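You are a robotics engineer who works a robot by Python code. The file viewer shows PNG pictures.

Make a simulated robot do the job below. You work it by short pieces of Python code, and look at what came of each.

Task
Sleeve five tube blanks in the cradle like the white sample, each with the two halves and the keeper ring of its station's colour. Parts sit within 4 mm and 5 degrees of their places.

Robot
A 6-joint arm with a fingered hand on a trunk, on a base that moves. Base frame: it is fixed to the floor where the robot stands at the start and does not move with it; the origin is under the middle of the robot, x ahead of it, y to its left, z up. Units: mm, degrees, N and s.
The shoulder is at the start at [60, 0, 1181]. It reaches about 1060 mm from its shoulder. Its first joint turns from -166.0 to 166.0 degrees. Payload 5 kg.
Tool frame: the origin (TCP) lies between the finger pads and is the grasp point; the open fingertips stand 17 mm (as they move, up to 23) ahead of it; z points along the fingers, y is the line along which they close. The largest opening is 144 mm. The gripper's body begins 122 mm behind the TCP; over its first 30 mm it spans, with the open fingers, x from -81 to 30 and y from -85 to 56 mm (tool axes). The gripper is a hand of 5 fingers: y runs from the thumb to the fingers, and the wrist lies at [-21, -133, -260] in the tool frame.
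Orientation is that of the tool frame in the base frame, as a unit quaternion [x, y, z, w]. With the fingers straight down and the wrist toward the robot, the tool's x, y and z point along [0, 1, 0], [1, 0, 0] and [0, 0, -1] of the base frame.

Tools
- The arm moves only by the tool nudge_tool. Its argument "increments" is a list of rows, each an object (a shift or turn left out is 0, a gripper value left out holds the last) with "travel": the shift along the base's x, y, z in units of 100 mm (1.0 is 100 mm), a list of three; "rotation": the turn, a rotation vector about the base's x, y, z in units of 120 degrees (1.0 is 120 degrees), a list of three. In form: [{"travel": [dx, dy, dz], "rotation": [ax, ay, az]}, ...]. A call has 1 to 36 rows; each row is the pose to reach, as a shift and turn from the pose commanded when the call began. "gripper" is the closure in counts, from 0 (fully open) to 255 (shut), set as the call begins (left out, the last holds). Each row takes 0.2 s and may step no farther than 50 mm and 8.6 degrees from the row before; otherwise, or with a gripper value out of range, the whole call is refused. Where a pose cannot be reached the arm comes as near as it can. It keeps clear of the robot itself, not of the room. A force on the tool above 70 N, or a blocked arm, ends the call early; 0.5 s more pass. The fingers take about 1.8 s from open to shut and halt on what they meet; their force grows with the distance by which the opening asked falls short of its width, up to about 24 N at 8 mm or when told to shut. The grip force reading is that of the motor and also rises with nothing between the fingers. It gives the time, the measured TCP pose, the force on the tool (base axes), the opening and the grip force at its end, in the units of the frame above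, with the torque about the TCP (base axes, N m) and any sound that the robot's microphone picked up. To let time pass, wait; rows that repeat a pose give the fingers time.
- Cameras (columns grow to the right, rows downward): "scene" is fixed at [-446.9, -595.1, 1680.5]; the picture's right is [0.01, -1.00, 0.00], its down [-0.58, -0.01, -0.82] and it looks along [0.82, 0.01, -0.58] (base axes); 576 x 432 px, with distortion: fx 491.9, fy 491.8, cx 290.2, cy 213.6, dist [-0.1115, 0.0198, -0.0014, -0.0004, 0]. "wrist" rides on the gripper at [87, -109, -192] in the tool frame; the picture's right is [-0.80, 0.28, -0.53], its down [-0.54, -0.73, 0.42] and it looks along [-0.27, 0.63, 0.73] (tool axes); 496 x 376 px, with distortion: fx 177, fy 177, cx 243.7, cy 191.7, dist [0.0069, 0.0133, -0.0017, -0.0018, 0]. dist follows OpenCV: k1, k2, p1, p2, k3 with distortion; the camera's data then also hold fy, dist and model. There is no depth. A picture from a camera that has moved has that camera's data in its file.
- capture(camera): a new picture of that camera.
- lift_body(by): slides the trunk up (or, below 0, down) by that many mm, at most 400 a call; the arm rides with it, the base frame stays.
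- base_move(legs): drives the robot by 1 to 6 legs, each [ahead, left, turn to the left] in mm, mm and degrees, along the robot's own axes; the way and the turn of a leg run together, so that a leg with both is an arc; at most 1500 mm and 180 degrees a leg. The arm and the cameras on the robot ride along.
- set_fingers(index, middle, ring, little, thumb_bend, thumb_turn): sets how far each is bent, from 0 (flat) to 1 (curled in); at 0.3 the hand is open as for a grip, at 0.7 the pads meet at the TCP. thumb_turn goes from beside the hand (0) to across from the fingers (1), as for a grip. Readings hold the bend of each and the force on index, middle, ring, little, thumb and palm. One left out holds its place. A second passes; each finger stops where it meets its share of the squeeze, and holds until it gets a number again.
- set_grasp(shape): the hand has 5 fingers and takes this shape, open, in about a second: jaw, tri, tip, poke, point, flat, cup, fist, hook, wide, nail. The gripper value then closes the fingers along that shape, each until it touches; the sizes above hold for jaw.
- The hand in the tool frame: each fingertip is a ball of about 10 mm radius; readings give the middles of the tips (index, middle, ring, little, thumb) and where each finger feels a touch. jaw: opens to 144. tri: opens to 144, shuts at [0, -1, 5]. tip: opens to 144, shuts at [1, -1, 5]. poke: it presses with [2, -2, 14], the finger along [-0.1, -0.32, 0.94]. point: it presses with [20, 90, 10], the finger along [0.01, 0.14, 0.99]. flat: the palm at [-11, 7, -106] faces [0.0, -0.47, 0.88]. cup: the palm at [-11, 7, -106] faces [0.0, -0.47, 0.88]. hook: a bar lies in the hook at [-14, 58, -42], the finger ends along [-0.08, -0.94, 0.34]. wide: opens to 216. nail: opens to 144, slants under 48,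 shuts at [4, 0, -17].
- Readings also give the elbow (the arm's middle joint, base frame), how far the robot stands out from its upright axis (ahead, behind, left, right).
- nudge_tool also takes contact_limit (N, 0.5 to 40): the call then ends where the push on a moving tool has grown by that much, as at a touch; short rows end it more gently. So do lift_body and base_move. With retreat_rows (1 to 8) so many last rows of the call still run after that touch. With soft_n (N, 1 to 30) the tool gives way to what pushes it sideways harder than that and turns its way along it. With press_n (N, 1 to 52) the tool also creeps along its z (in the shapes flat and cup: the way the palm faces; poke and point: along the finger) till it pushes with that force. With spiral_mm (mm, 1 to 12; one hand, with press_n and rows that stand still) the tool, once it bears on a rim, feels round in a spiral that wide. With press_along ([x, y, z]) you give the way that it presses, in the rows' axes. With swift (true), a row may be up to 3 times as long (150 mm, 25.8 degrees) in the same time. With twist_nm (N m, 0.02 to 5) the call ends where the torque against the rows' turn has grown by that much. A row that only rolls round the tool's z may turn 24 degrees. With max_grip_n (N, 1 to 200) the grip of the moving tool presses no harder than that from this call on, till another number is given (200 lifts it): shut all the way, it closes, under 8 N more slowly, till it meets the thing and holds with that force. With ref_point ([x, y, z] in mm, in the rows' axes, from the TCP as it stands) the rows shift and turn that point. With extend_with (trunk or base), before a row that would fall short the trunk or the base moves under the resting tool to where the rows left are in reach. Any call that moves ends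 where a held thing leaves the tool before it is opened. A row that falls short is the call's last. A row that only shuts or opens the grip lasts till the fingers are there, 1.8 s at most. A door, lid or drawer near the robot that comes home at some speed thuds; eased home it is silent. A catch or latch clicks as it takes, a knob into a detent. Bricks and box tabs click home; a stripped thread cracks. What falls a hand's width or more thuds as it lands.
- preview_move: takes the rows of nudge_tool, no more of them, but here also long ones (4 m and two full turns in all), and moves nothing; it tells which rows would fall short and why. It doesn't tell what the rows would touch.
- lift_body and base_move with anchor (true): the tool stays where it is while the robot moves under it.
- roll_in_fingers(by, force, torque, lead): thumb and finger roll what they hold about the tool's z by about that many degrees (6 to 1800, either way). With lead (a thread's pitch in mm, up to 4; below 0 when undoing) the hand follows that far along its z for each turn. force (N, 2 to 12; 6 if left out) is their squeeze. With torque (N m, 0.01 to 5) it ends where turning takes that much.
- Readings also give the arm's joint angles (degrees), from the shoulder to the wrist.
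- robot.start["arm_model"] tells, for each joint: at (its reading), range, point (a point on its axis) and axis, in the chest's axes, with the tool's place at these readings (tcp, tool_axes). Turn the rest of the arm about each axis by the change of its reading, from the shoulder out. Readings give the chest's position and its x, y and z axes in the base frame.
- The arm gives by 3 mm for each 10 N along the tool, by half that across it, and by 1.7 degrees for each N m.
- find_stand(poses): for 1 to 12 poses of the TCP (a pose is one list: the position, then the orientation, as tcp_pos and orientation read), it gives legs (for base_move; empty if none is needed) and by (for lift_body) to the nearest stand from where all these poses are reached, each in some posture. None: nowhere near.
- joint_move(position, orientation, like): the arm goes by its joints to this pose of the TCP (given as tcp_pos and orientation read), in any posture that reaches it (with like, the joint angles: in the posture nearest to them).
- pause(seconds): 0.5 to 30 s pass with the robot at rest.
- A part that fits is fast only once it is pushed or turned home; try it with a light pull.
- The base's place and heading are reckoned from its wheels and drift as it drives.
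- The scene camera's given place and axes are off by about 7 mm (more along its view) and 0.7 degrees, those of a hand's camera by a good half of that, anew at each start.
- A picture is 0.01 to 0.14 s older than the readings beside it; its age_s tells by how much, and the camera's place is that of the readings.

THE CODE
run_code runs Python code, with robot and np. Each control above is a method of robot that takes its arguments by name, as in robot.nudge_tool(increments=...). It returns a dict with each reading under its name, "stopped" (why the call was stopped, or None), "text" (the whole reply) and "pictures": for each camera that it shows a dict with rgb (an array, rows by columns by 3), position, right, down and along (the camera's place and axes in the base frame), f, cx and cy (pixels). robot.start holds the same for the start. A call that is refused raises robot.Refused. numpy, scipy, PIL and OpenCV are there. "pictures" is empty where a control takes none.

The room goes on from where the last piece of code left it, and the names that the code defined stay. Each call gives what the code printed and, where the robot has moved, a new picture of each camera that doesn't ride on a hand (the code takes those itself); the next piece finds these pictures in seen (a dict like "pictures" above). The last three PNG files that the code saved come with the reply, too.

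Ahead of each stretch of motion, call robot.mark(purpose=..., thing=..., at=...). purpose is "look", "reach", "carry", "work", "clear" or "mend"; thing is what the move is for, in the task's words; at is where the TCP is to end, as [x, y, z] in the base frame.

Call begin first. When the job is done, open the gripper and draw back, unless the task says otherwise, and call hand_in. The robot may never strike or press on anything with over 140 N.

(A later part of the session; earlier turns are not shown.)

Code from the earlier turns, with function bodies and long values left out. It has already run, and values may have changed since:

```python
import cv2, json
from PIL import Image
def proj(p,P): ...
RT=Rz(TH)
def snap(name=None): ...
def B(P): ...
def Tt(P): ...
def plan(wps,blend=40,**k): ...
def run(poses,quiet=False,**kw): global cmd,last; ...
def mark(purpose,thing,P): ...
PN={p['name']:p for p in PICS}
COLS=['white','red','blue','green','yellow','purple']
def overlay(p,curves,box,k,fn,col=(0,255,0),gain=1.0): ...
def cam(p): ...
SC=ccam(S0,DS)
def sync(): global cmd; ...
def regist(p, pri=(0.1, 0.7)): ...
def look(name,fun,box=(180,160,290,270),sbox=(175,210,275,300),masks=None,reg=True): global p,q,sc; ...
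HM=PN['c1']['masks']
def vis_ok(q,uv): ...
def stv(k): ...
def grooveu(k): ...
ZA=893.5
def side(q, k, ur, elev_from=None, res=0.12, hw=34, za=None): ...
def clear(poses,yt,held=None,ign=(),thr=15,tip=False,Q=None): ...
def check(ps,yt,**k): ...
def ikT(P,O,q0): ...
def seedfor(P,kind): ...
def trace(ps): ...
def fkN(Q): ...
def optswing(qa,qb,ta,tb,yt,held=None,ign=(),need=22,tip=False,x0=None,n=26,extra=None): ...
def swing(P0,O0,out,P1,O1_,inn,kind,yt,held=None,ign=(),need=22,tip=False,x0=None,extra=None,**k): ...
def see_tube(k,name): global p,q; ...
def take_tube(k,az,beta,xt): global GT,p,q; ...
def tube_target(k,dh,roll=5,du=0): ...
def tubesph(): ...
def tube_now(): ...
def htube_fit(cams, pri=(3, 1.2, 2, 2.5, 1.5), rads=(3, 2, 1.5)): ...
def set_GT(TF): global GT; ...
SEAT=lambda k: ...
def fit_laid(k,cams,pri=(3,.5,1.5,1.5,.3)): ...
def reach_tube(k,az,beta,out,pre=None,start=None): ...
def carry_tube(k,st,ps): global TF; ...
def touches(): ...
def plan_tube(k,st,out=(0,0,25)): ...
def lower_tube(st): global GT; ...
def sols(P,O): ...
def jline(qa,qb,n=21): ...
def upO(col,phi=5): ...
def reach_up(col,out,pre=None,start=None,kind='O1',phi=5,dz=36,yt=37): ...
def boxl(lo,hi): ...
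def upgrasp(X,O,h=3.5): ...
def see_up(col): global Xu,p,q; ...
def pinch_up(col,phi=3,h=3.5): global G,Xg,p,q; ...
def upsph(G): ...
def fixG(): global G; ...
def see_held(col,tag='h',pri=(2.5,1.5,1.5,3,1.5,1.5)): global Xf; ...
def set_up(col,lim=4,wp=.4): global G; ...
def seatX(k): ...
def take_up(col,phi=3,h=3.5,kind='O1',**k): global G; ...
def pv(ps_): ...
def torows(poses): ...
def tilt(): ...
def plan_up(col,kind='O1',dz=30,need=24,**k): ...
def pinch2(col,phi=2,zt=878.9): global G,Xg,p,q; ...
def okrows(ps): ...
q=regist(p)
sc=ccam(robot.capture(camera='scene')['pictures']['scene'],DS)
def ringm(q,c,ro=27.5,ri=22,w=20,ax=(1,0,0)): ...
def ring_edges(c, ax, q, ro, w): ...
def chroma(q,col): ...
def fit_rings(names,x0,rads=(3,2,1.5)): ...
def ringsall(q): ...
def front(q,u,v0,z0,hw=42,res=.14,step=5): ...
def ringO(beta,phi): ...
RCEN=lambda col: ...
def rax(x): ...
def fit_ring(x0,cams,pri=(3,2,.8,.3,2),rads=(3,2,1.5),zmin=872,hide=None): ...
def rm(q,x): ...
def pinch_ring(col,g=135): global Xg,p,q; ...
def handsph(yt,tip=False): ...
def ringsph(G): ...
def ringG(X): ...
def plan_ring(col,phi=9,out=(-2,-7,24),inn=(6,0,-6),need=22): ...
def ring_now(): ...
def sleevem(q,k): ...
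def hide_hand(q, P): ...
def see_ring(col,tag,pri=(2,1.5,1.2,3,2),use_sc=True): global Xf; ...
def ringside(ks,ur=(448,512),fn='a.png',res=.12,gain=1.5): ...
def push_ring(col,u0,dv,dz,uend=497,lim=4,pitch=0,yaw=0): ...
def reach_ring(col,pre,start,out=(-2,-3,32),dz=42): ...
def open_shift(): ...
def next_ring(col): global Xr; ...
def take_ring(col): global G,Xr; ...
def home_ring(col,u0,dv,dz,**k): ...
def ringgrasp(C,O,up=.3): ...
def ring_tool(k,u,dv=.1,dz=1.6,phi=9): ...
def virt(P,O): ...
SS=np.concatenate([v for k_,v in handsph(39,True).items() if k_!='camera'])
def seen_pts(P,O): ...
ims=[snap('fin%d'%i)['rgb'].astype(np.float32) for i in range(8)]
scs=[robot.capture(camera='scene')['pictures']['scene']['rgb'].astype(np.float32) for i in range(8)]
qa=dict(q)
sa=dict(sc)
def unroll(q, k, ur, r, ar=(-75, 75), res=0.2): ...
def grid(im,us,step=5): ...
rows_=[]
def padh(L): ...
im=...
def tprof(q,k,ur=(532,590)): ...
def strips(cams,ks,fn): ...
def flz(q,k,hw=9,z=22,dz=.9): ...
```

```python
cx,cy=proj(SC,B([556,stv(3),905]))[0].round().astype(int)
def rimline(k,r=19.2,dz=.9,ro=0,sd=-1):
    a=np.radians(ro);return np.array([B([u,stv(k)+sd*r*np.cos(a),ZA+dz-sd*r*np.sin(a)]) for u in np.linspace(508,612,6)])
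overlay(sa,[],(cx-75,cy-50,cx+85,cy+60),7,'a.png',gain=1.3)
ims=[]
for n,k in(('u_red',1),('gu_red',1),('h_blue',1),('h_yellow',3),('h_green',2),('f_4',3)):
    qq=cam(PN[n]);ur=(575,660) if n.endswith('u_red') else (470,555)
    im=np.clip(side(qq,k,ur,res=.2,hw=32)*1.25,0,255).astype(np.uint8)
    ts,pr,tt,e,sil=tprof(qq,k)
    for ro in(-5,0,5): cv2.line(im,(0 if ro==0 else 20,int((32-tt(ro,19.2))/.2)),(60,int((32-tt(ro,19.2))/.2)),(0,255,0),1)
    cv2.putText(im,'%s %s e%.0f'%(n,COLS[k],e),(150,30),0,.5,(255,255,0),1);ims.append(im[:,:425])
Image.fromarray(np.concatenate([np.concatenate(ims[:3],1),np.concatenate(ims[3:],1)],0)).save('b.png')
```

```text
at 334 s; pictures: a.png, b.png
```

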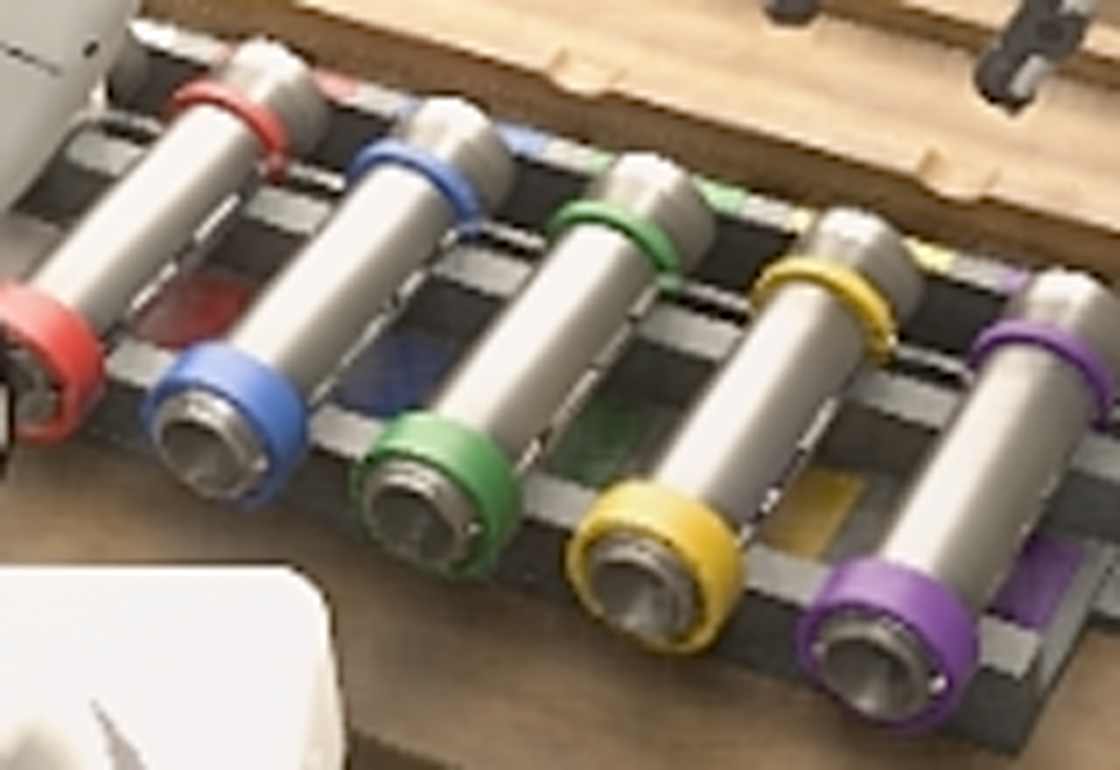

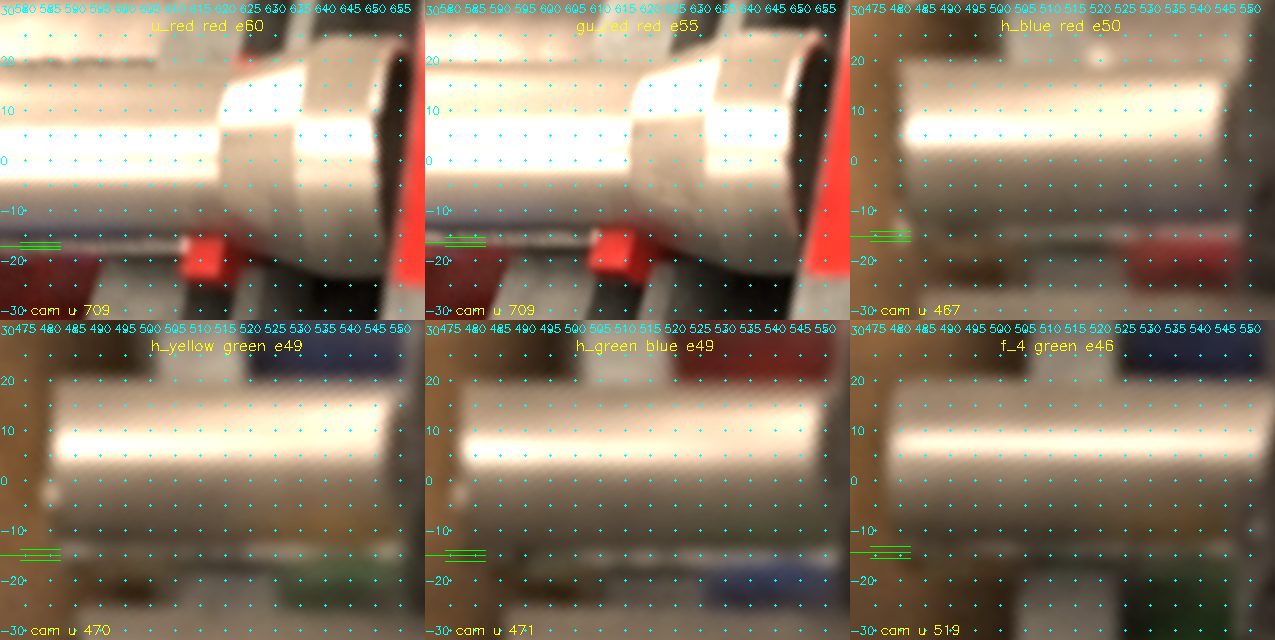

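```python
def seam_vis(P,O,ks):
    v=virt(P,O);out=[]
    Cn=B(P)+SS[:,:3]@(RT@O).T
    for k in ks:
        r=[]
        for u in(514,560,606):
            X=B([u,stv(k)-21,ZA]);uv=proj(v,np.array([X,X+[0,0,1.]]));d=X-v['position'];L=np.linalg.norm(d);d/=L
            t=(Cn-v['position'])@d;occ=(np.linalg.norm(v['position']+d*t[:,None]-Cn,axis=1)-SS[:,3]).min()
            dl=proj(v,np.array([X,X+RT@[1.,0,0]]));dl=dl[1]-dl[0];nrm=np.array([-dl[1],dl[0]])/np.linalg.norm(dl)
            ok=8<uv[0,0]<488 and 8<uv[0,1]<368 and occ>5
            r.append(round(abs((uv[1]-uv[0])@nrm),2) if ok else 0)
        out.append((COLS[k][0],r))
    return Tt(v['position']).round(),out
for be,ph in((0,35),(0,42),(8,42),(-8,42)):
    for P in([647,-309,985],[647,-149,985],[647,-200,985]):
        P=np.array(P,float);O=ringO(be,ph)
        print(be,ph,P,*seam_vis(P,O,range(6)),ikT(P,O,seedfor(P,'O1')).round(),clear([(B(P),RT@O)],40,thr=25,tip=True))
```

```text
0 35 [ 647. -309.  985.] [ 560. -509. 1082.] [('w', [np.float64(0.37), np.float64(0.36), np.float64(0.35)]), ('r', [np.float64(0.43), np.float64(0.42), np.float64(0.4)]), ('b', [np.float64(0.52), np.float64(0.5), np.float64(0.48)]), ('g', [np.float64(0.66), np.float64(0.62), np.float64(0.59)]), ('y', [np.float64(0.92), np.float64(0.82), np.float64(0.75)]), ('p', [0, 0, 0])] [  57.   41.  102.  -89. -116.   69.] {}
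0 35 [ 647. -149.  985.] [ 560. -349. 1082.] [('w', [np.float64(0.52), np.float64(0.5), np.float64(0.48)]), ('r', [np.float64(0.66), np.float64(0.62), np.float64(0.59)]), ('b', [np.float64(0.92), np.float64(0.82), np.float64(0.75)]), ('g', [0, 0, 0]), ('y', [0, 0, 0]), ('p', [0, 0, 0])] [  41.   33.  116.  -83. -100.   60.] {}
0 35 [ 647. -200.  985.] [ 560. -400. 1082.] [('w', [np.float64(0.46), np.float64(0.44), np.float64(0.43)]), ('r', [np.float64(0.57), np.float64(0.54), np.float64(0.51)]), ('b', [np.float64(0.74), np.float64(0.68), np.float64(0.64)]), ('g', [0, np.float64(0.95), np.float64(0.84)]), ('y', [0, 0, 0]), ('p', [0, 0, 0])] [  46.   35.  112.  -86. -105.   63.] {}
0 42 [ 647. -309.  985.] [ 560. -519. 1057.] [('w', [np.float64(0.39), np.float64(0.37), np.float64(0.36)]), ('r', [np.float64(0.46), np.float64(0.44), np.float64(0.43)]), ('b', [np.float64(0.57), np.float64(0.55), np.float64(0.52)]), ('g', [np.float64(0.76), np.float64(0.71), np.float64(0.67)]), ('y', [np.float64(1.17), np.float64(1.04), np.float64(0.94)]), ('p', [0, 0, 0])] [  58.   46.   99.  -82. -124.   72.] {}
0 42 [ 647. -149.  985.] [ 560. -359. 1057.] [('w', [np.float64(0.57), np.float64(0.55), np.float64(0.52)]), ('r', [np.float64(0.76), np.float64(0.71), np.float64(0.67)]), ('b', [np.float64(1.17), np.float64(1.04), np.float64(0.94)]), ('g', [0, 0, 0]), ('y', [0, 0, 0]), ('p', [0, 0, 0])] [  42.   38.  114.  -77. -108.   61.] {}
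0 42 [ 647. -200.  985.] [ 560. -410. 1057.] [('w', [np.float64(0.5), np.float64(0.48), np.float64(0.46)]), ('r', [np.float64(0.63), np.float64(0.6), np.float64(0.57)]), ('b', [np.float64(0.87), np.float64(0.8), np.float64(0.75)]), ('g', [0, np.float64(1.28), np.float64(1.12)]), ('y', [0, 0, 0]), ('p', [0, 0, 0])] [  48.   40.  110.  -80. -113.   64.] {}
8 42 [ 647. -309.  985.] [ 588. -526. 1064.] [('w', [np.float64(0.37), np.float64(0.36), np.float64(0.35)]), ('r', [np.float64(0.44), np.float64(0.43), np.float64(0.42)]), ('b', [np.float64(0.54), np.float64(0.52), np.float64(0.51)]), ('g', [np.float64(0.7), np.float64(0.67), np.float64(0.65)]), ('y', [np.float64(1.06), np.float64(0.98), np.float64(0.92)]), ('p', [0, 0, 0])] [  56.   49.   93.  -81. -131.   83.] {}
8 42 [ 647. -149.  985.] [ 588. -366. 1064.] [('w', [np.float64(0.54), np.float64(0.52), np.float64(0.51)]), ('r', [np.float64(0.7), np.float64(0.67), np.float64(0.65)]), ('b', [np.float64(1.06), np.float64(0.98), np.float64(0.92)]), ('g', [0, 0, 0]), ('y', [0, 0, 0]), ('p', [0, 0, 0])] [  41.   42.  107.  -78. -113.   71.] {}
8 42 [ 647. -200.  985.] [ 588. -417. 1064.] [('w', [np.float64(0.47), np.float64(0.46), np.float64(0.44)]), ('r', [np.float64(0.59), np.float64(0.57), np.float64(0.55)]), ('b', [np.float64(0.8), np.float64(0.76), np.float64(0.72)]), ('g', [0, np.float64(1.2), np.float64(1.1)]), ('y', [0, 0, 0]), ('p', [0, 0, 0])] [  46.   44.  104.  -80. -118.   74.] {}
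-8 42 [ 647. -309.  985.] [ 534. -510. 1046.] [('w', [np.float64(0.41), np.float64(0.39), np.float64(0.38)]), ('r', [np.float64(0.5), np.float64(0.47), np.float64(0.45)]), ('b', [np.float64(0.62), np.float64(0.58), np.float64(0.55)]), ('g', [np.float64(0.84), np.float64(0.76), np.float64(0.7)]), ('y', [np.float64(1.31), np.float64(1.11), np.float64(0.97)]), ('p', [0, 0, 0])] [  61.   42.  105.  -81. -119.   62.] {}
-8 42 [ 647. -149.  985.] [ 534. -350. 1046.] [('w', [np.float64(0.62), np.float64(0.58), np.float64(0.55)]), ('r', [np.float64(0.84), np.float64(0.76), np.float64(0.7)]), ('b', [np.float64(1.31), np.float64(1.11), np.float64(0.97)]), ('g', [0, 0, 0]), ('y', [0, 0, 0]), ('p', [0, 0, 0])] [  44.   35.  120.  -74. -104.   50.] {}
-8 42 [ 647. -200.  985.] [ 534. -401. 1046.] [('w', [np.float64(0.53), np.float64(0.51), np.float64(0.48)]), ('r', [np.float64(0.68), np.float64(0.64), np.float64(0.59)]), ('b', [np.float64(0.96), np.float64(0.86), np.float64(0.78)]), ('g', [0, np.float64(1.35), np.float64(1.14)]), ('y', [0, 0, 0]), ('p', [0, 0, 0])] [  50.   37.  116.  -78. -108.   54.] {}
at 334 s; pictures: none, as the robot has not moved
```

```python
Pl=np.array([647,-228,986.]);Ol=ringO(-2,42);sync()
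ps=plan([(Pl,Ol)],v=30,w=6.5);check(ps,40,thr=30,tip=True);trace(ps)
if okrows(ps):
    mark('look','seams of the sleeve halves',Pl);run(ps)
    look('sm',lambda q:[],box=(0,90,300,376),sbox=None,masks=HM)
    ql=dict(q);ql['rgb']=np.mean([snap('sm%d'%i)['rgb'].astype(np.float32) for i in range(8)],0).round().astype(np.uint8)
    Image.fromarray(np.clip(np.concatenate([side(ql,k,(475,660),res=.15,hw=27)[130:] for k in(0,1,2,3)],0)*1.35,0,255).astype(np.uint8)).save('b.png')
```

```text
rows 9 ok True min [  49.   37.   91. -112. -114.   63.] max [  52.   40.  109.  -80. -104.   86.] maxstep [1. 1. 3. 5. 2. 4.]
   {('thumb', 'tube3'): (27.6, 6)}
[[680, -352, 985], [676, -337, 985], [671, -317, 985], [665, -297, 985], [660, -276, 986], [655, -257, 986], [651, -243, 986], [648, -233, 986], [647, -228, 986]]
every row is in reach 9
t 336.1 stop None tcpT [ 645.24 -228.84  983.4 ] cmdT [ 647. -228.  986.] rot err [-0.19 -0.18  0.28] F [-0.35  0.07 -0.4 ] M [ 0.01 -0.01  0.01] w 59.0 g 0.1 ff [0.0, 0.0, 0.0, 0.0, 0.0, 0.0] q [  51.1   40.4  109.1  -80.6 -113.7   62.8] chest z 1180.3
    ["joints allow a turn about the tool's z of: [120.0, -210.0]"]
regist sm 117 [ 0.04  0.03 -0.02 -0.71  0.27 -1.46] shiftT [-0.85 -1.32 -0.47]
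at 336 s; pictures: scene, a.png, b.png
```

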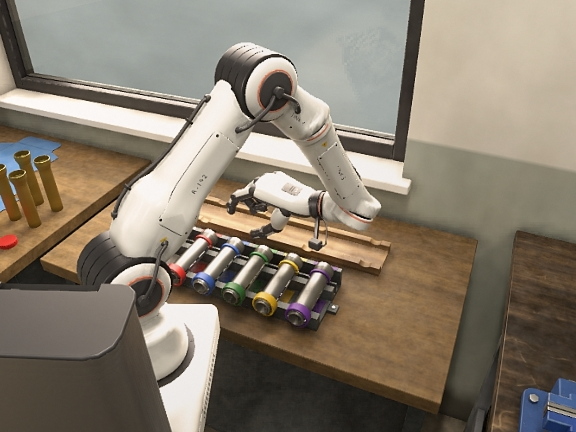

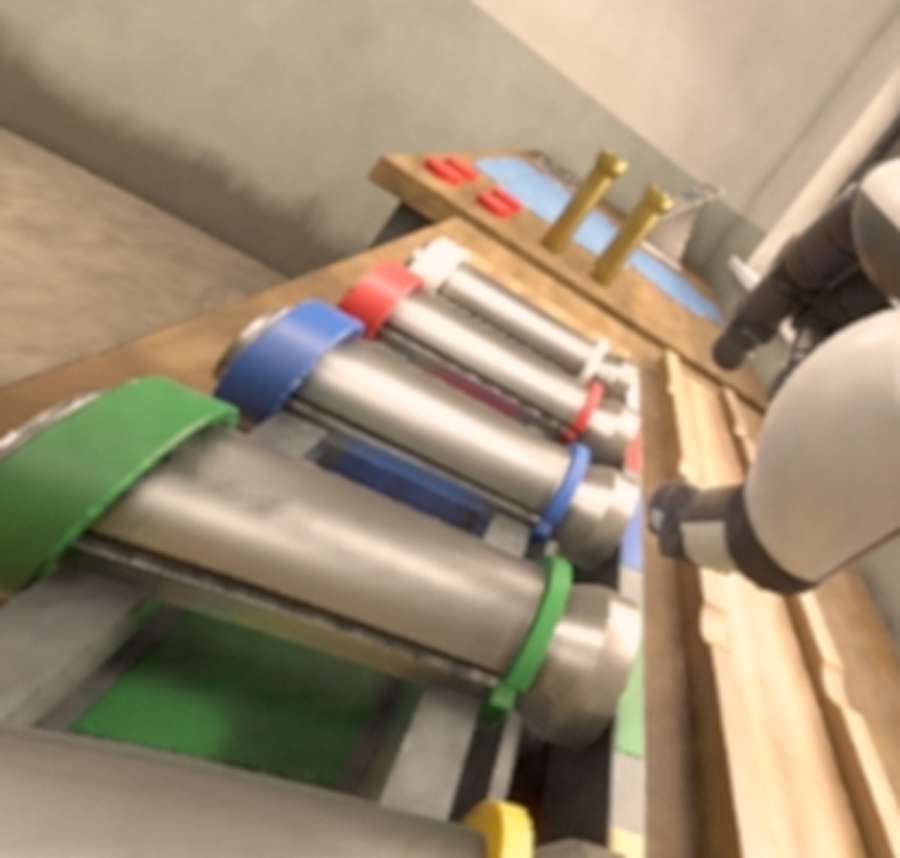

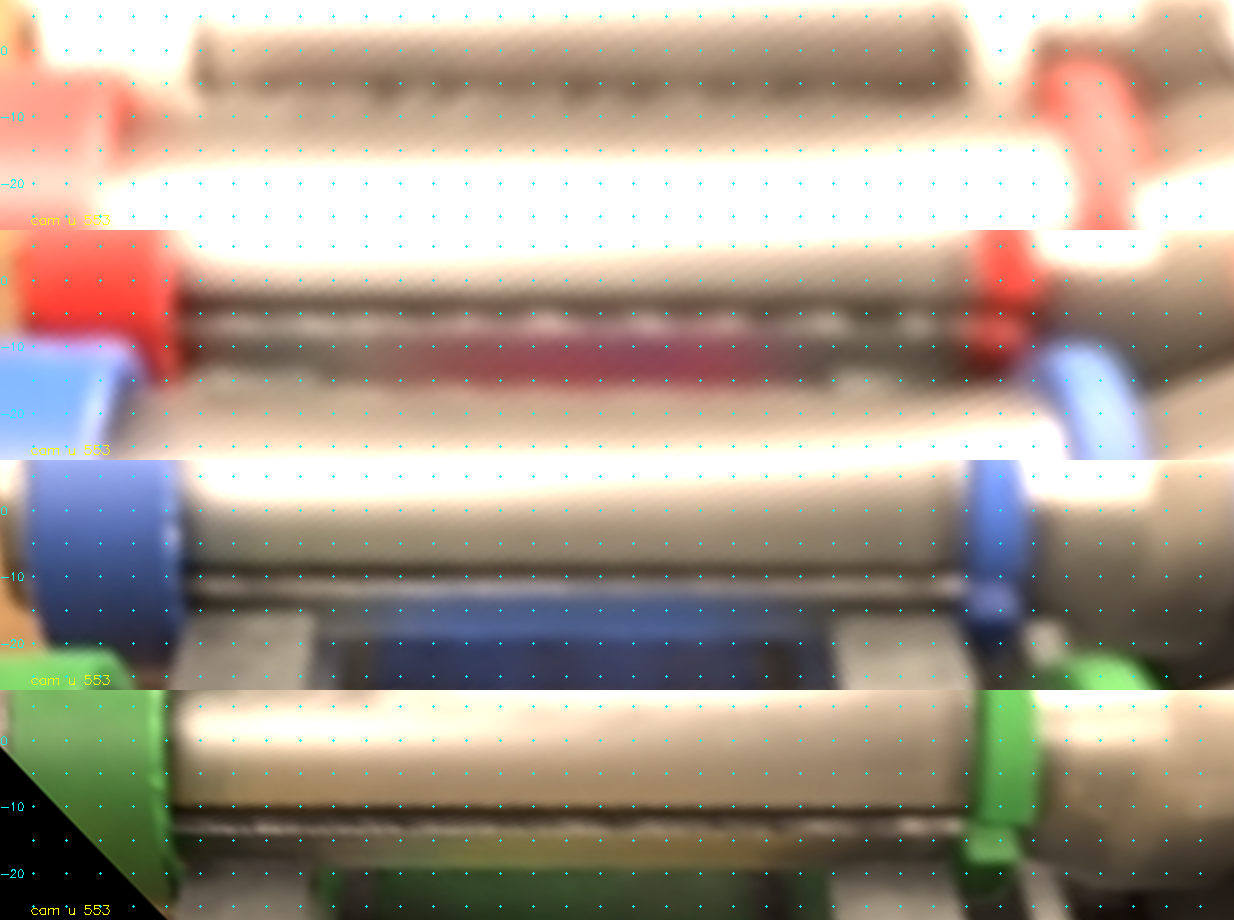

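```python
PN['sm_avg']=dict(PN['sm']);PN['sm_avg']['rgb']=ql['rgb']
cand=[]
for n,pp in PN.items():
    if n.startswith(('fin','sm')): continue
    try: qq=cam(pp)
    except Exception: continue
    if qq['rgb'].shape[1]!=496: continue
    c_=Tt(qq['position']);sd=-1 if c_[1]<stv(0) else 1
    for u in(520,560,600):
        X=B([u,stv(0)+sd*21,895]);uv=proj(qq,np.array([X,X+[0,0,1.],X+RT@[1.,0,0]]));dl=uv[2]-uv[0];nrm=np.array([-dl[1],dl[0]])/np.linalg.norm(dl)
        if ((X-qq['position'])@qq['along'])>40 and 8<uv[0,0]<488 and 8<uv[0,1]<368 and vis_ok(dict(qq,masks=HM),uv[:1])[0]:
            cand.append((round(float(abs((uv[1]-uv[0])@nrm)),2),n,u,c_.round().tolist(),round(float(np.degrees(np.arctan2(c_[2]-895,abs(c_[1]-stv(0))))))))
for c_ in sorted(cand,reverse=True)[:30]: print(c_)
```

```text
(0.77, 'gu_red', 520, [709.0, -240.0, 1066.0], 40)
(0.69, 'gu_red', 560, [709.0, -240.0, 1066.0], 40)
(0.64, 'gu_red', 600, [709.0, -240.0, 1066.0], 40)
(0.64, 'g_red', 600, [709.0, -175.0, 1068.0], 52)
(0.64, 'g_green', 520, [709.0, -329.0, 1068.0], 31)
(0.6, 'u_red', 520, [709.0, -240.0, 1101.0], 46)
(0.6, 'g_green', 560, [709.0, -329.0, 1068.0], 31)
(0.57, 'g_green', 600, [709.0, -329.0, 1068.0], 31)
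(0.57, 'a_red', 560, [710.0, -175.0, 1096.0], 56)
(0.55, 'u_red', 560, [709.0, -240.0, 1101.0], 46)
(0.55, 'a_green', 520, [710.0, -329.0, 1099.0], 35)
(0.52, 'u_red', 600, [709.0, -240.0, 1101.0], 46)
(0.52, 'a_red', 600, [710.0, -175.0, 1096.0], 56)
(0.52, 'a_green', 560, [710.0, -329.0, 1099.0], 35)
(0.51, 'c4', 520, [435.0, -330.0, 1041.0], 27)
(0.51, 'c3', 520, [436.0, -332.0, 1038.0], 26)
(0.5, 'g_purple', 520, [705.0, -485.0, 1067.0], 21)
(0.5, 'c2', 520, [443.0, -337.0, 1044.0], 27)
(0.5, 'a_green', 600, [710.0, -329.0, 1099.0], 35)
(0.49, 'gu_green', 520, [711.0, -554.0, 1067.0], 18)
(0.49, 'g_purple', 560, [705.0, -485.0, 1067.0], 21)
(0.48, 'f_red', 520, [474.0, -242.0, 1079.0], 42)
(0.47, 'gu_green', 560, [711.0, -554.0, 1067.0], 18)
(0.47, 'g_purple', 600, [705.0, -485.0, 1067.0], 21)
(0.46, 'gu_green', 600, [711.0, -554.0, 1067.0], 18)
(0.45, 's_red', 520, [471.0, -242.0, 1090.0], 44)
(0.45, 'a_purple', 520, [708.0, -487.0, 1098.0], 24)
(0.44, 's_blue', 520, [469.0, -313.0, 1095.0], 36)
(0.44, 's3_blue', 520, [471.0, -313.0, 1095.0], 36)
(0.44, 's2_blue', 520, [475.0, -313.0, 1095.0], 36)
at 336 s; pictures: none, as the robot has not moved
```

```python
names=[('gu_red',(512,610)),('u_red',(512,610)),('g_green',(512,610)),('a_green',(512,610)),('g_red',(570,610)),('c4',(508,540))]
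ims=[]
for n,ur in names:
    qq=cam(PN[n]);im=np.clip(side(qq,0,(500,640),res=.22,hw=29)*1.3,0,255).astype(np.uint8);cv2.putText(im,n+' e%.1f'%tprof(qq,0)[3],(200,30),0,.5,(255,255,0),1);ims.append(im)
Image.fromarray(np.concatenate([np.concatenate(ims[:3],0),np.concatenate(ims[3:],0)],1)).save('a.png')
def tplot(items,fn,W=1250,H=150):
    out=[]
    for q_,k,ur,nm in items:
        ts,pr,tt,e,sil=tprof(q_,k,ur);im=np.full((H+22,W,3),255,np.uint8);X=lambda t_:int((t_+30)/60*(W-1))
        for t_ in range(-30,31): cv2.line(im,(X(t_),0),(X(t_),H),(200,200,200) if t_%5==0 else (238,238,238),1)
        for t_ in range(-25,30,5): cv2.putText(im,str(t_),(X(t_)-8,H-3),0,.38,(0,0,0),1)
        for j,c_ in enumerate([(220,0,0),(0,160,0),(0,0,220)]): cv2.polylines(im,[np.c_[[X(t_) for t_ in ts],H-1-np.clip(pr[:,j],0,255)/255*(H-2)].astype(np.int32)],False,c_,1,cv2.LINE_AA)
        im[H:]=np.clip(cv2.resize(pr[None].astype(np.float32),(W,22))*1.3,0,255).astype(np.uint8)
        c=Tt(q_['position'])-[0,stv(k),ZA];cv2.putText(im,'%s %s e=%.1f d=%.0f'%(nm,COLS[k],e,np.hypot(c[1],c[2])),(5,14),0,.45,(0,0,0),1);out.append(im)
    Image.fromarray(np.concatenate(out,0)).save(fn)
tplot([(cam(PN[n]),0,(530,590),n) for n in('gu_red','u_red','g_green','a_green')]+[(cam(PN['gu_red']),0,(597,609),'gu_red saddle')],'b.png')
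tplot([(ql,k,(535,585),'now') for k in(0,1,2,3)]+[(ql,k,(598,610),'saddle') for k in(2,3)],'c.png')
```

```text
at 336 s; pictures: a.png, b.png, c.png
```

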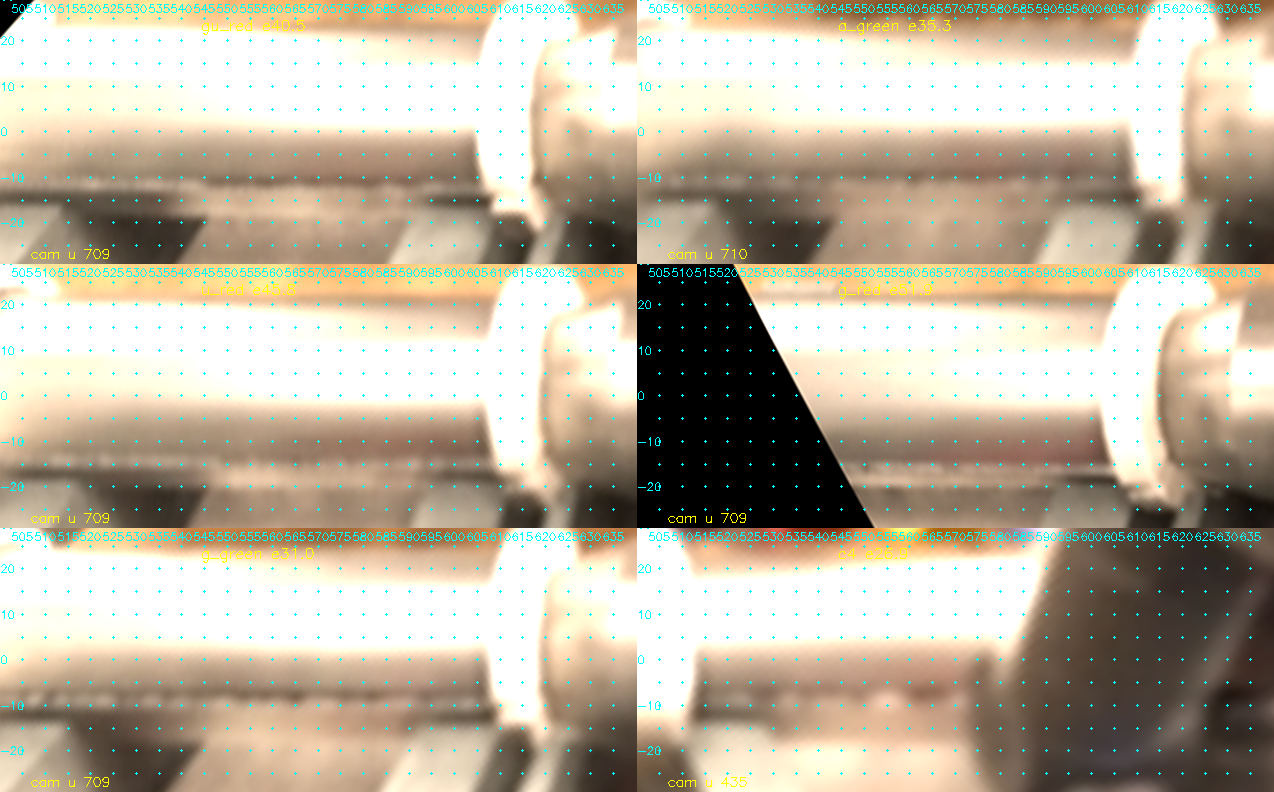

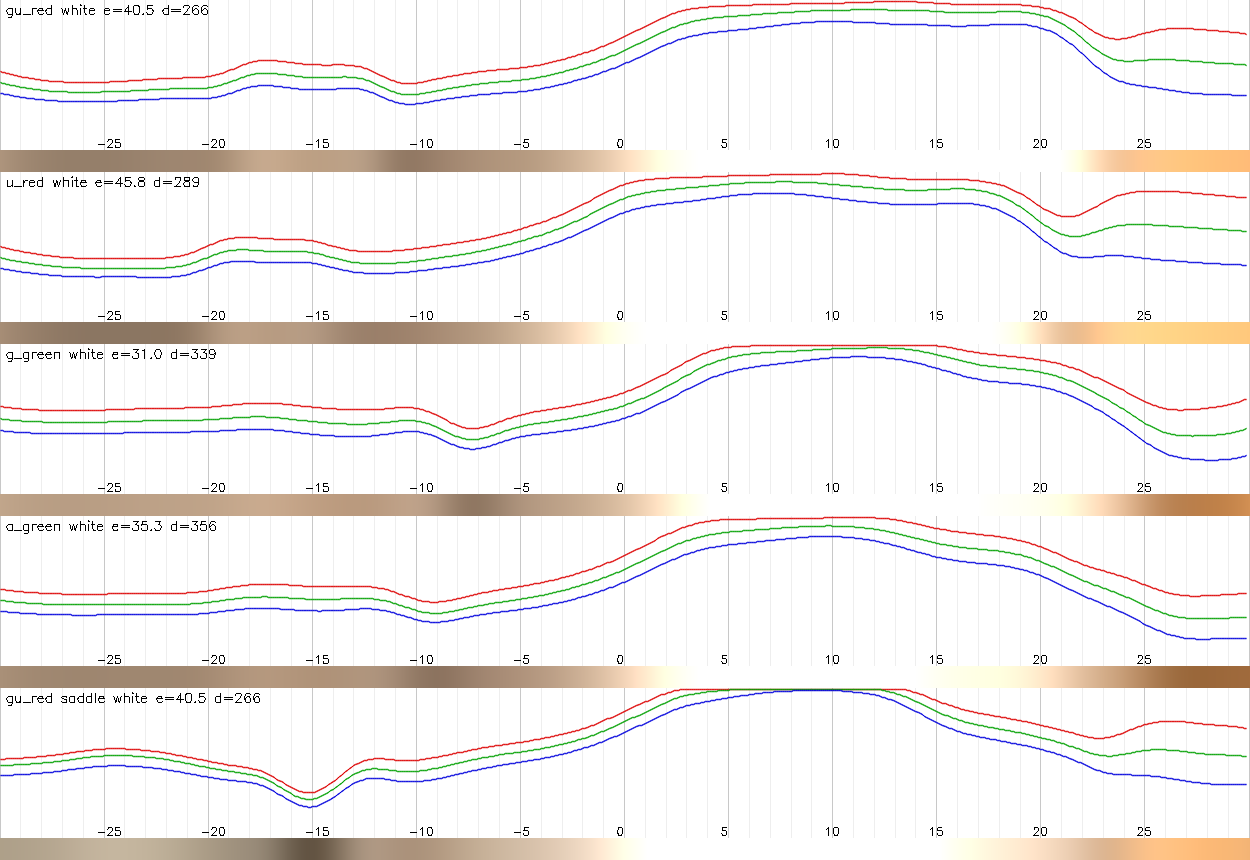

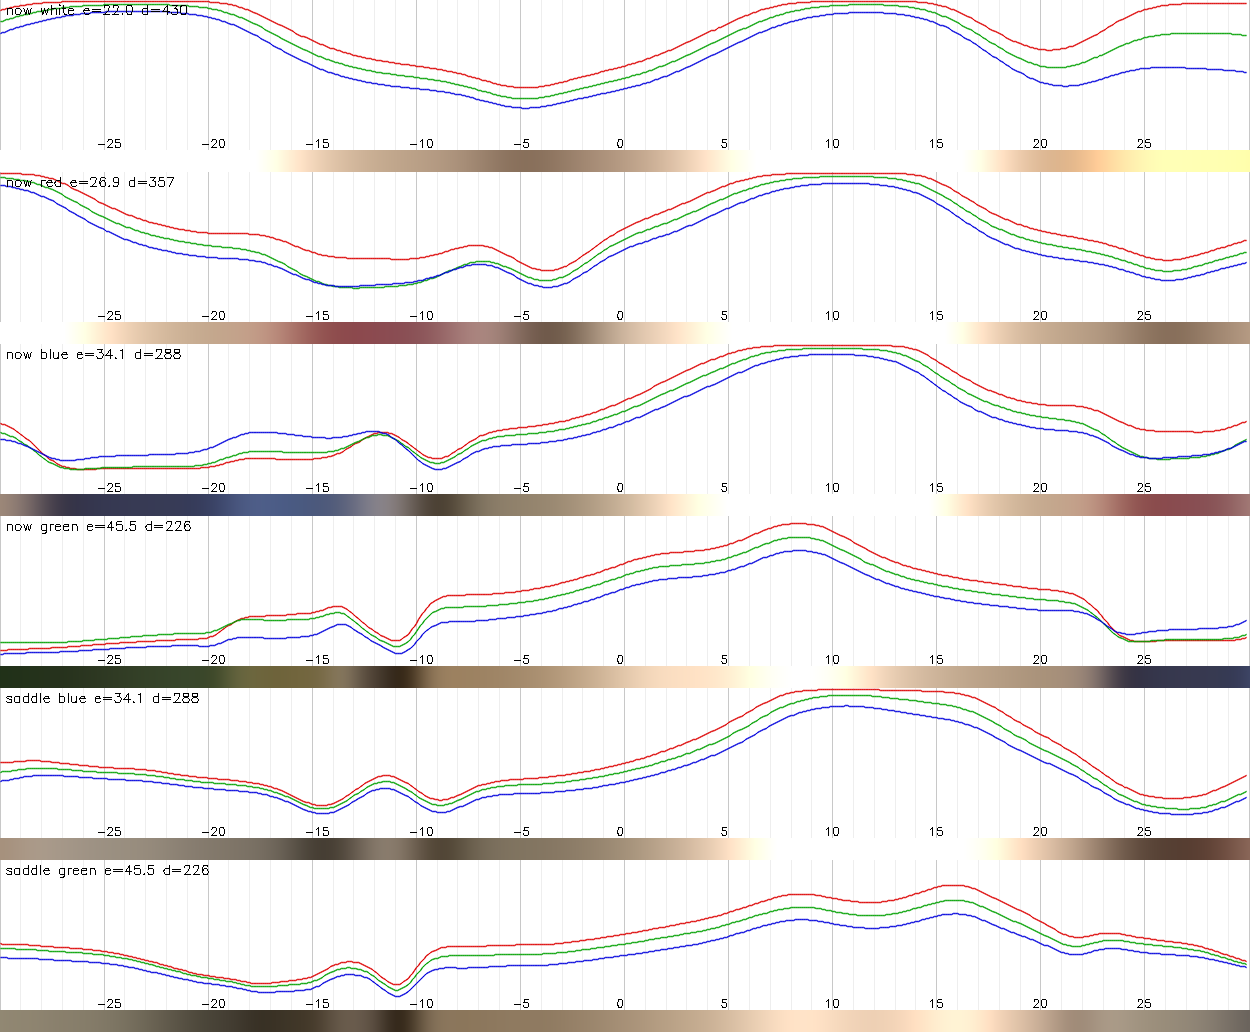

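```python
q5=regist(dict(PN['gu_blue'],masks=HM,name='gu_blue'));q6=regist(dict(PN['u_blue'],masks=HM,name='u_blue'))
print(Tt(q5['position']),[proj(q5,B([619,stv(k),895]))[0].round().tolist() for k in range(6)])
Image.fromarray(cv2.resize(np.clip(PN['gu_blue']['rgb']*1.15,0,255).astype(np.uint8),None,fx=2.3,fy=2.3,interpolation=cv2.INTER_CUBIC)).save('a.png')
cand=[]
for n,pp in PN.items():
    if n.startswith(('fin','sm')): continue
    try: qq=cam(pp)
    except Exception: continue
    if qq['rgb'].shape[1]!=496: continue
    c_=Tt(qq['position'])
    for k in range(6):
        if c_[1]<stv(k)+60: continue
        for u in(520,600):
            X=B([u,stv(k)+21,895]);uv=proj(qq,np.array([X,X+[0,0,1.],X+RT@[1.,0,0]]));dl=uv[2]-uv[0];nrm=np.array([-dl[1],dl[0]])/np.linalg.norm(dl)
            if ((X-qq['position'])@qq['along'])>40 and 8<uv[0,0]<488 and 8<uv[0,1]<368 and vis_ok(dict(qq,masks=HM),uv[:1])[0]:
                cand.append((round(float(abs((uv[1]-uv[0])@nrm)),2),n,COLS[k],u,c_.round().tolist(),round(float(np.degrees(np.arctan2(c_[2]-895,abs(c_[1]-stv(k))))))))
for c_ in sorted(cand,reverse=True)[:20]: print(c_)
print(list(PN.keys()))
```

```text
regist gu_blue 71 [-0.01  0.02 -0.02 -0.5  -0.88 -0.12] shiftT [ 0.9  -0.43  0.2 ]
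regist u_blue 76 [ 0.07 -0.03  0.11 -0.03 -0.53  1.24] shiftT [-0.05 -1.18 -0.66]
[ 873.56 -171.4  1071.  ] [[469.0, 1158.0], [356.0, 496.0], [339.0, 355.0], [333.0, 282.0], [329.0, 235.0], [327.0, 201.0]]
(0.39, 's_purple', 'purple', 600, [639.0, -319.0, 1094.0], 59)
(0.34, 's2', 'yellow', 600, [605.0, -295.0, 1141.0], 76)
(0.32, 'h_purple', 'purple', 600, [638.0, -322.0, 1120.0], 63)
(0.32, 'gu_blue', 'green', 600, [874.0, -171.0, 1071.0], 59)
(0.3, 'gu_blue', 'green', 520, [874.0, -171.0, 1071.0], 59)
(0.25, 'u_blue', 'green', 600, [876.0, -173.0, 1105.0], 63)
(0.24, 'u_blue', 'green', 520, [876.0, -173.0, 1105.0], 63)
['after base', 's1', 's2', 's3', 's3b', 's4', 'g1', 'g2', 'c1', 'c2', 'c3', 'c4', 'd1', 'a_green', 'g_green', 'e1', 'e2', 'd2', 'a_yellow', 'g_yellow', 'e_yellow', 'f_yellow', 'a_purple', 'g_purple', 'e_purple', 'f_purple', 'a_red', 'g_red', 'e_red', 'f_red', 'a_t1', 'g_t1', 'e_t1', 'f_t1', 'f2_t1', 'd_t1', 'a_t2', 'g_t2', 'e_t2', 'f_1', 'a_t3', 'g_t3', 'e_t3', 'f_3', 'a_t5', 'g_t5', 'e_t5', 'f_5', 'a_t4', 'g_t4', 'e_t4', 'f_4', 'u_yellow', 'gu_yellow', 'h_yellow', 's_yellow', 'u_green', 'gu_green', 'h_green', 's_green', 's2_green', 's3_green', 'u_purple', 'gu_purple', 'h_purple', 'u2_purple', 'u3_purple', 'u4_purple', 'u5_purple', 'gu2_purple', 's_purple', 'u_blue', 'gu_blue', 'h_blue', 's_blue', 's2_blue', 's3_blue', 'u_red', 'gu_red', 'h_red', 's_red', 'r_red', 'gr_red', 'p_red', 'r_blue', 'gr_blue', 'e_blue', 'p_blue', 'r_green', 'gr_green', 'e_green', 'p_green', 'r_yellow', 'gr_yellow', 'p_yellow', 'r_purple', 'gr_purple', 'p_purple', 'fin', 'sm', 'sm_avg']
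at 336 s; pictures: a.png
```

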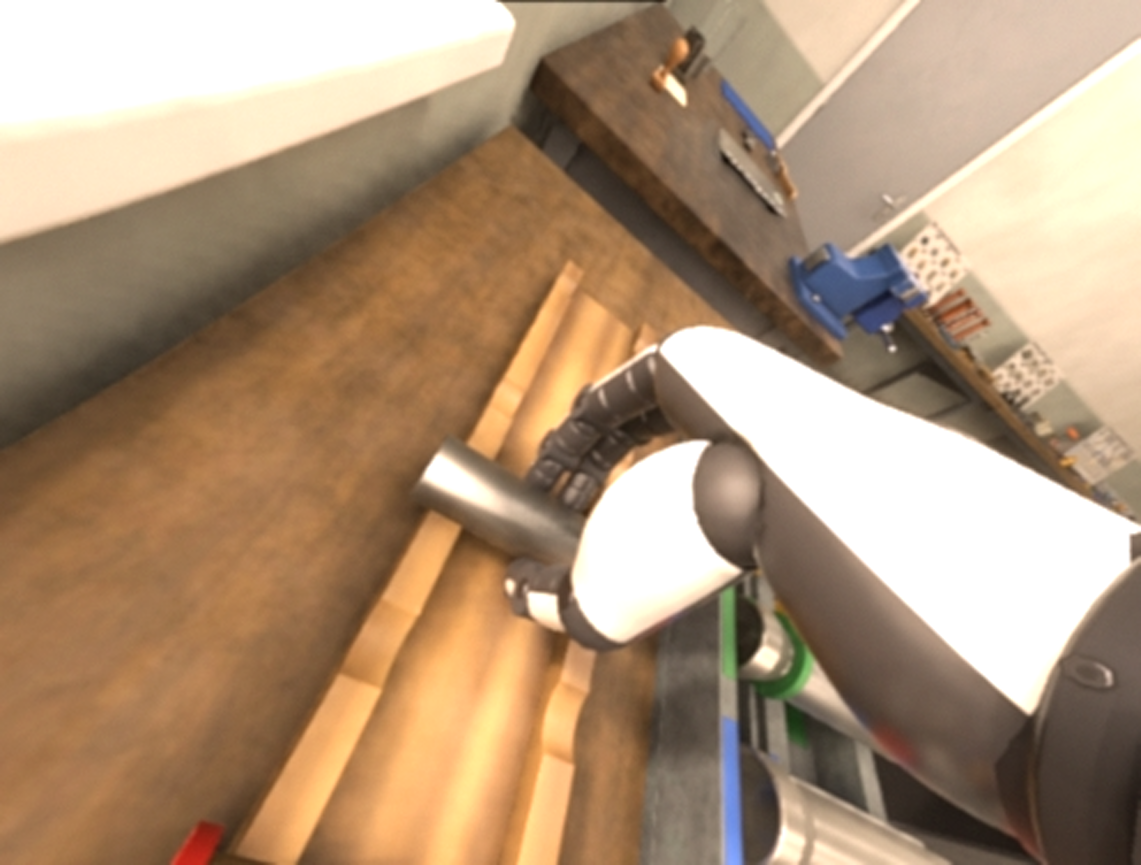

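```python
def seamlook(name,Pl,Ol=None,v=34):
    Ol=ringO(-2,42) if Ol is None else Ol;sync()
    ps=plan([(np.array(Pl,float),Ol)],v=v,w=6.5);check(ps,40,thr=25,tip=True);assert okrows(ps)
    mark('look','seams of the sleeve halves',Pl);run(ps);return seamsnap(name)
def seamsnap(name):
    look(name,lambda q:[],box=(0,90,300,376),sbox=None,masks=HM)
    qq=dict(q);qq['rgb']=np.mean([snap('tmp')['rgb'].astype(np.float32) for i in range(8)],0).round().astype(np.uint8);return qq
ql2=seamlook('sm2',[647,-66,986])
Image.fromarray(np.clip(np.concatenate([side(q_,k,(475,660),res=.15,hw=27)[130:] for q_,k in((ql2,0),(ql,2),(ql2,1),(ql,3))],0)*1.35,0,255).astype(np.uint8)).save('b.png')
tplot([(ql2,0,(535,585),'now'),(ql,2,(535,585),'now'),(ql2,1,(535,585),'now'),(ql,3,(535,585),'now'),(ql2,0,(598,610),'saddle'),(ql,2,(598,610),'saddle')],'c.png')
```

```text
rows 8 ok True min [  33.   36.  110.  -80. -113.   55.] max [  50.   40.  119.  -71. -100.   62.] maxstep [4. 1. 2. 2. 3. 2.]
   {('thumb', 'tube2'): (24.1, 2)}
every row is in reach 8
t 338.6 stop None tcpT [648.56 -63.88 987.7 ] cmdT [647. -66. 986.] rot err [-0.11  0.22 -0.07] F [-0.21  0.24  0.3 ] M [-0.02 -0.01  0.02] w 59.0 g 0.1 ff [0.0, 0.1, 0.1, 0.0, 0.0, 0.1] q [  32.3   35.5  118.8  -70.3 -100.    55.2] chest z 1180.9
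    ["joints allow a turn about the tool's z of: [80.0, -190.0]"]
regist sm2 58 [-0.11 -0.17 -0.05  0.24 -0.41 -0.13] shiftT [-0.08 -0.06  0.49]
at 339 s; pictures: scene, a.png, b.png, c.png
```

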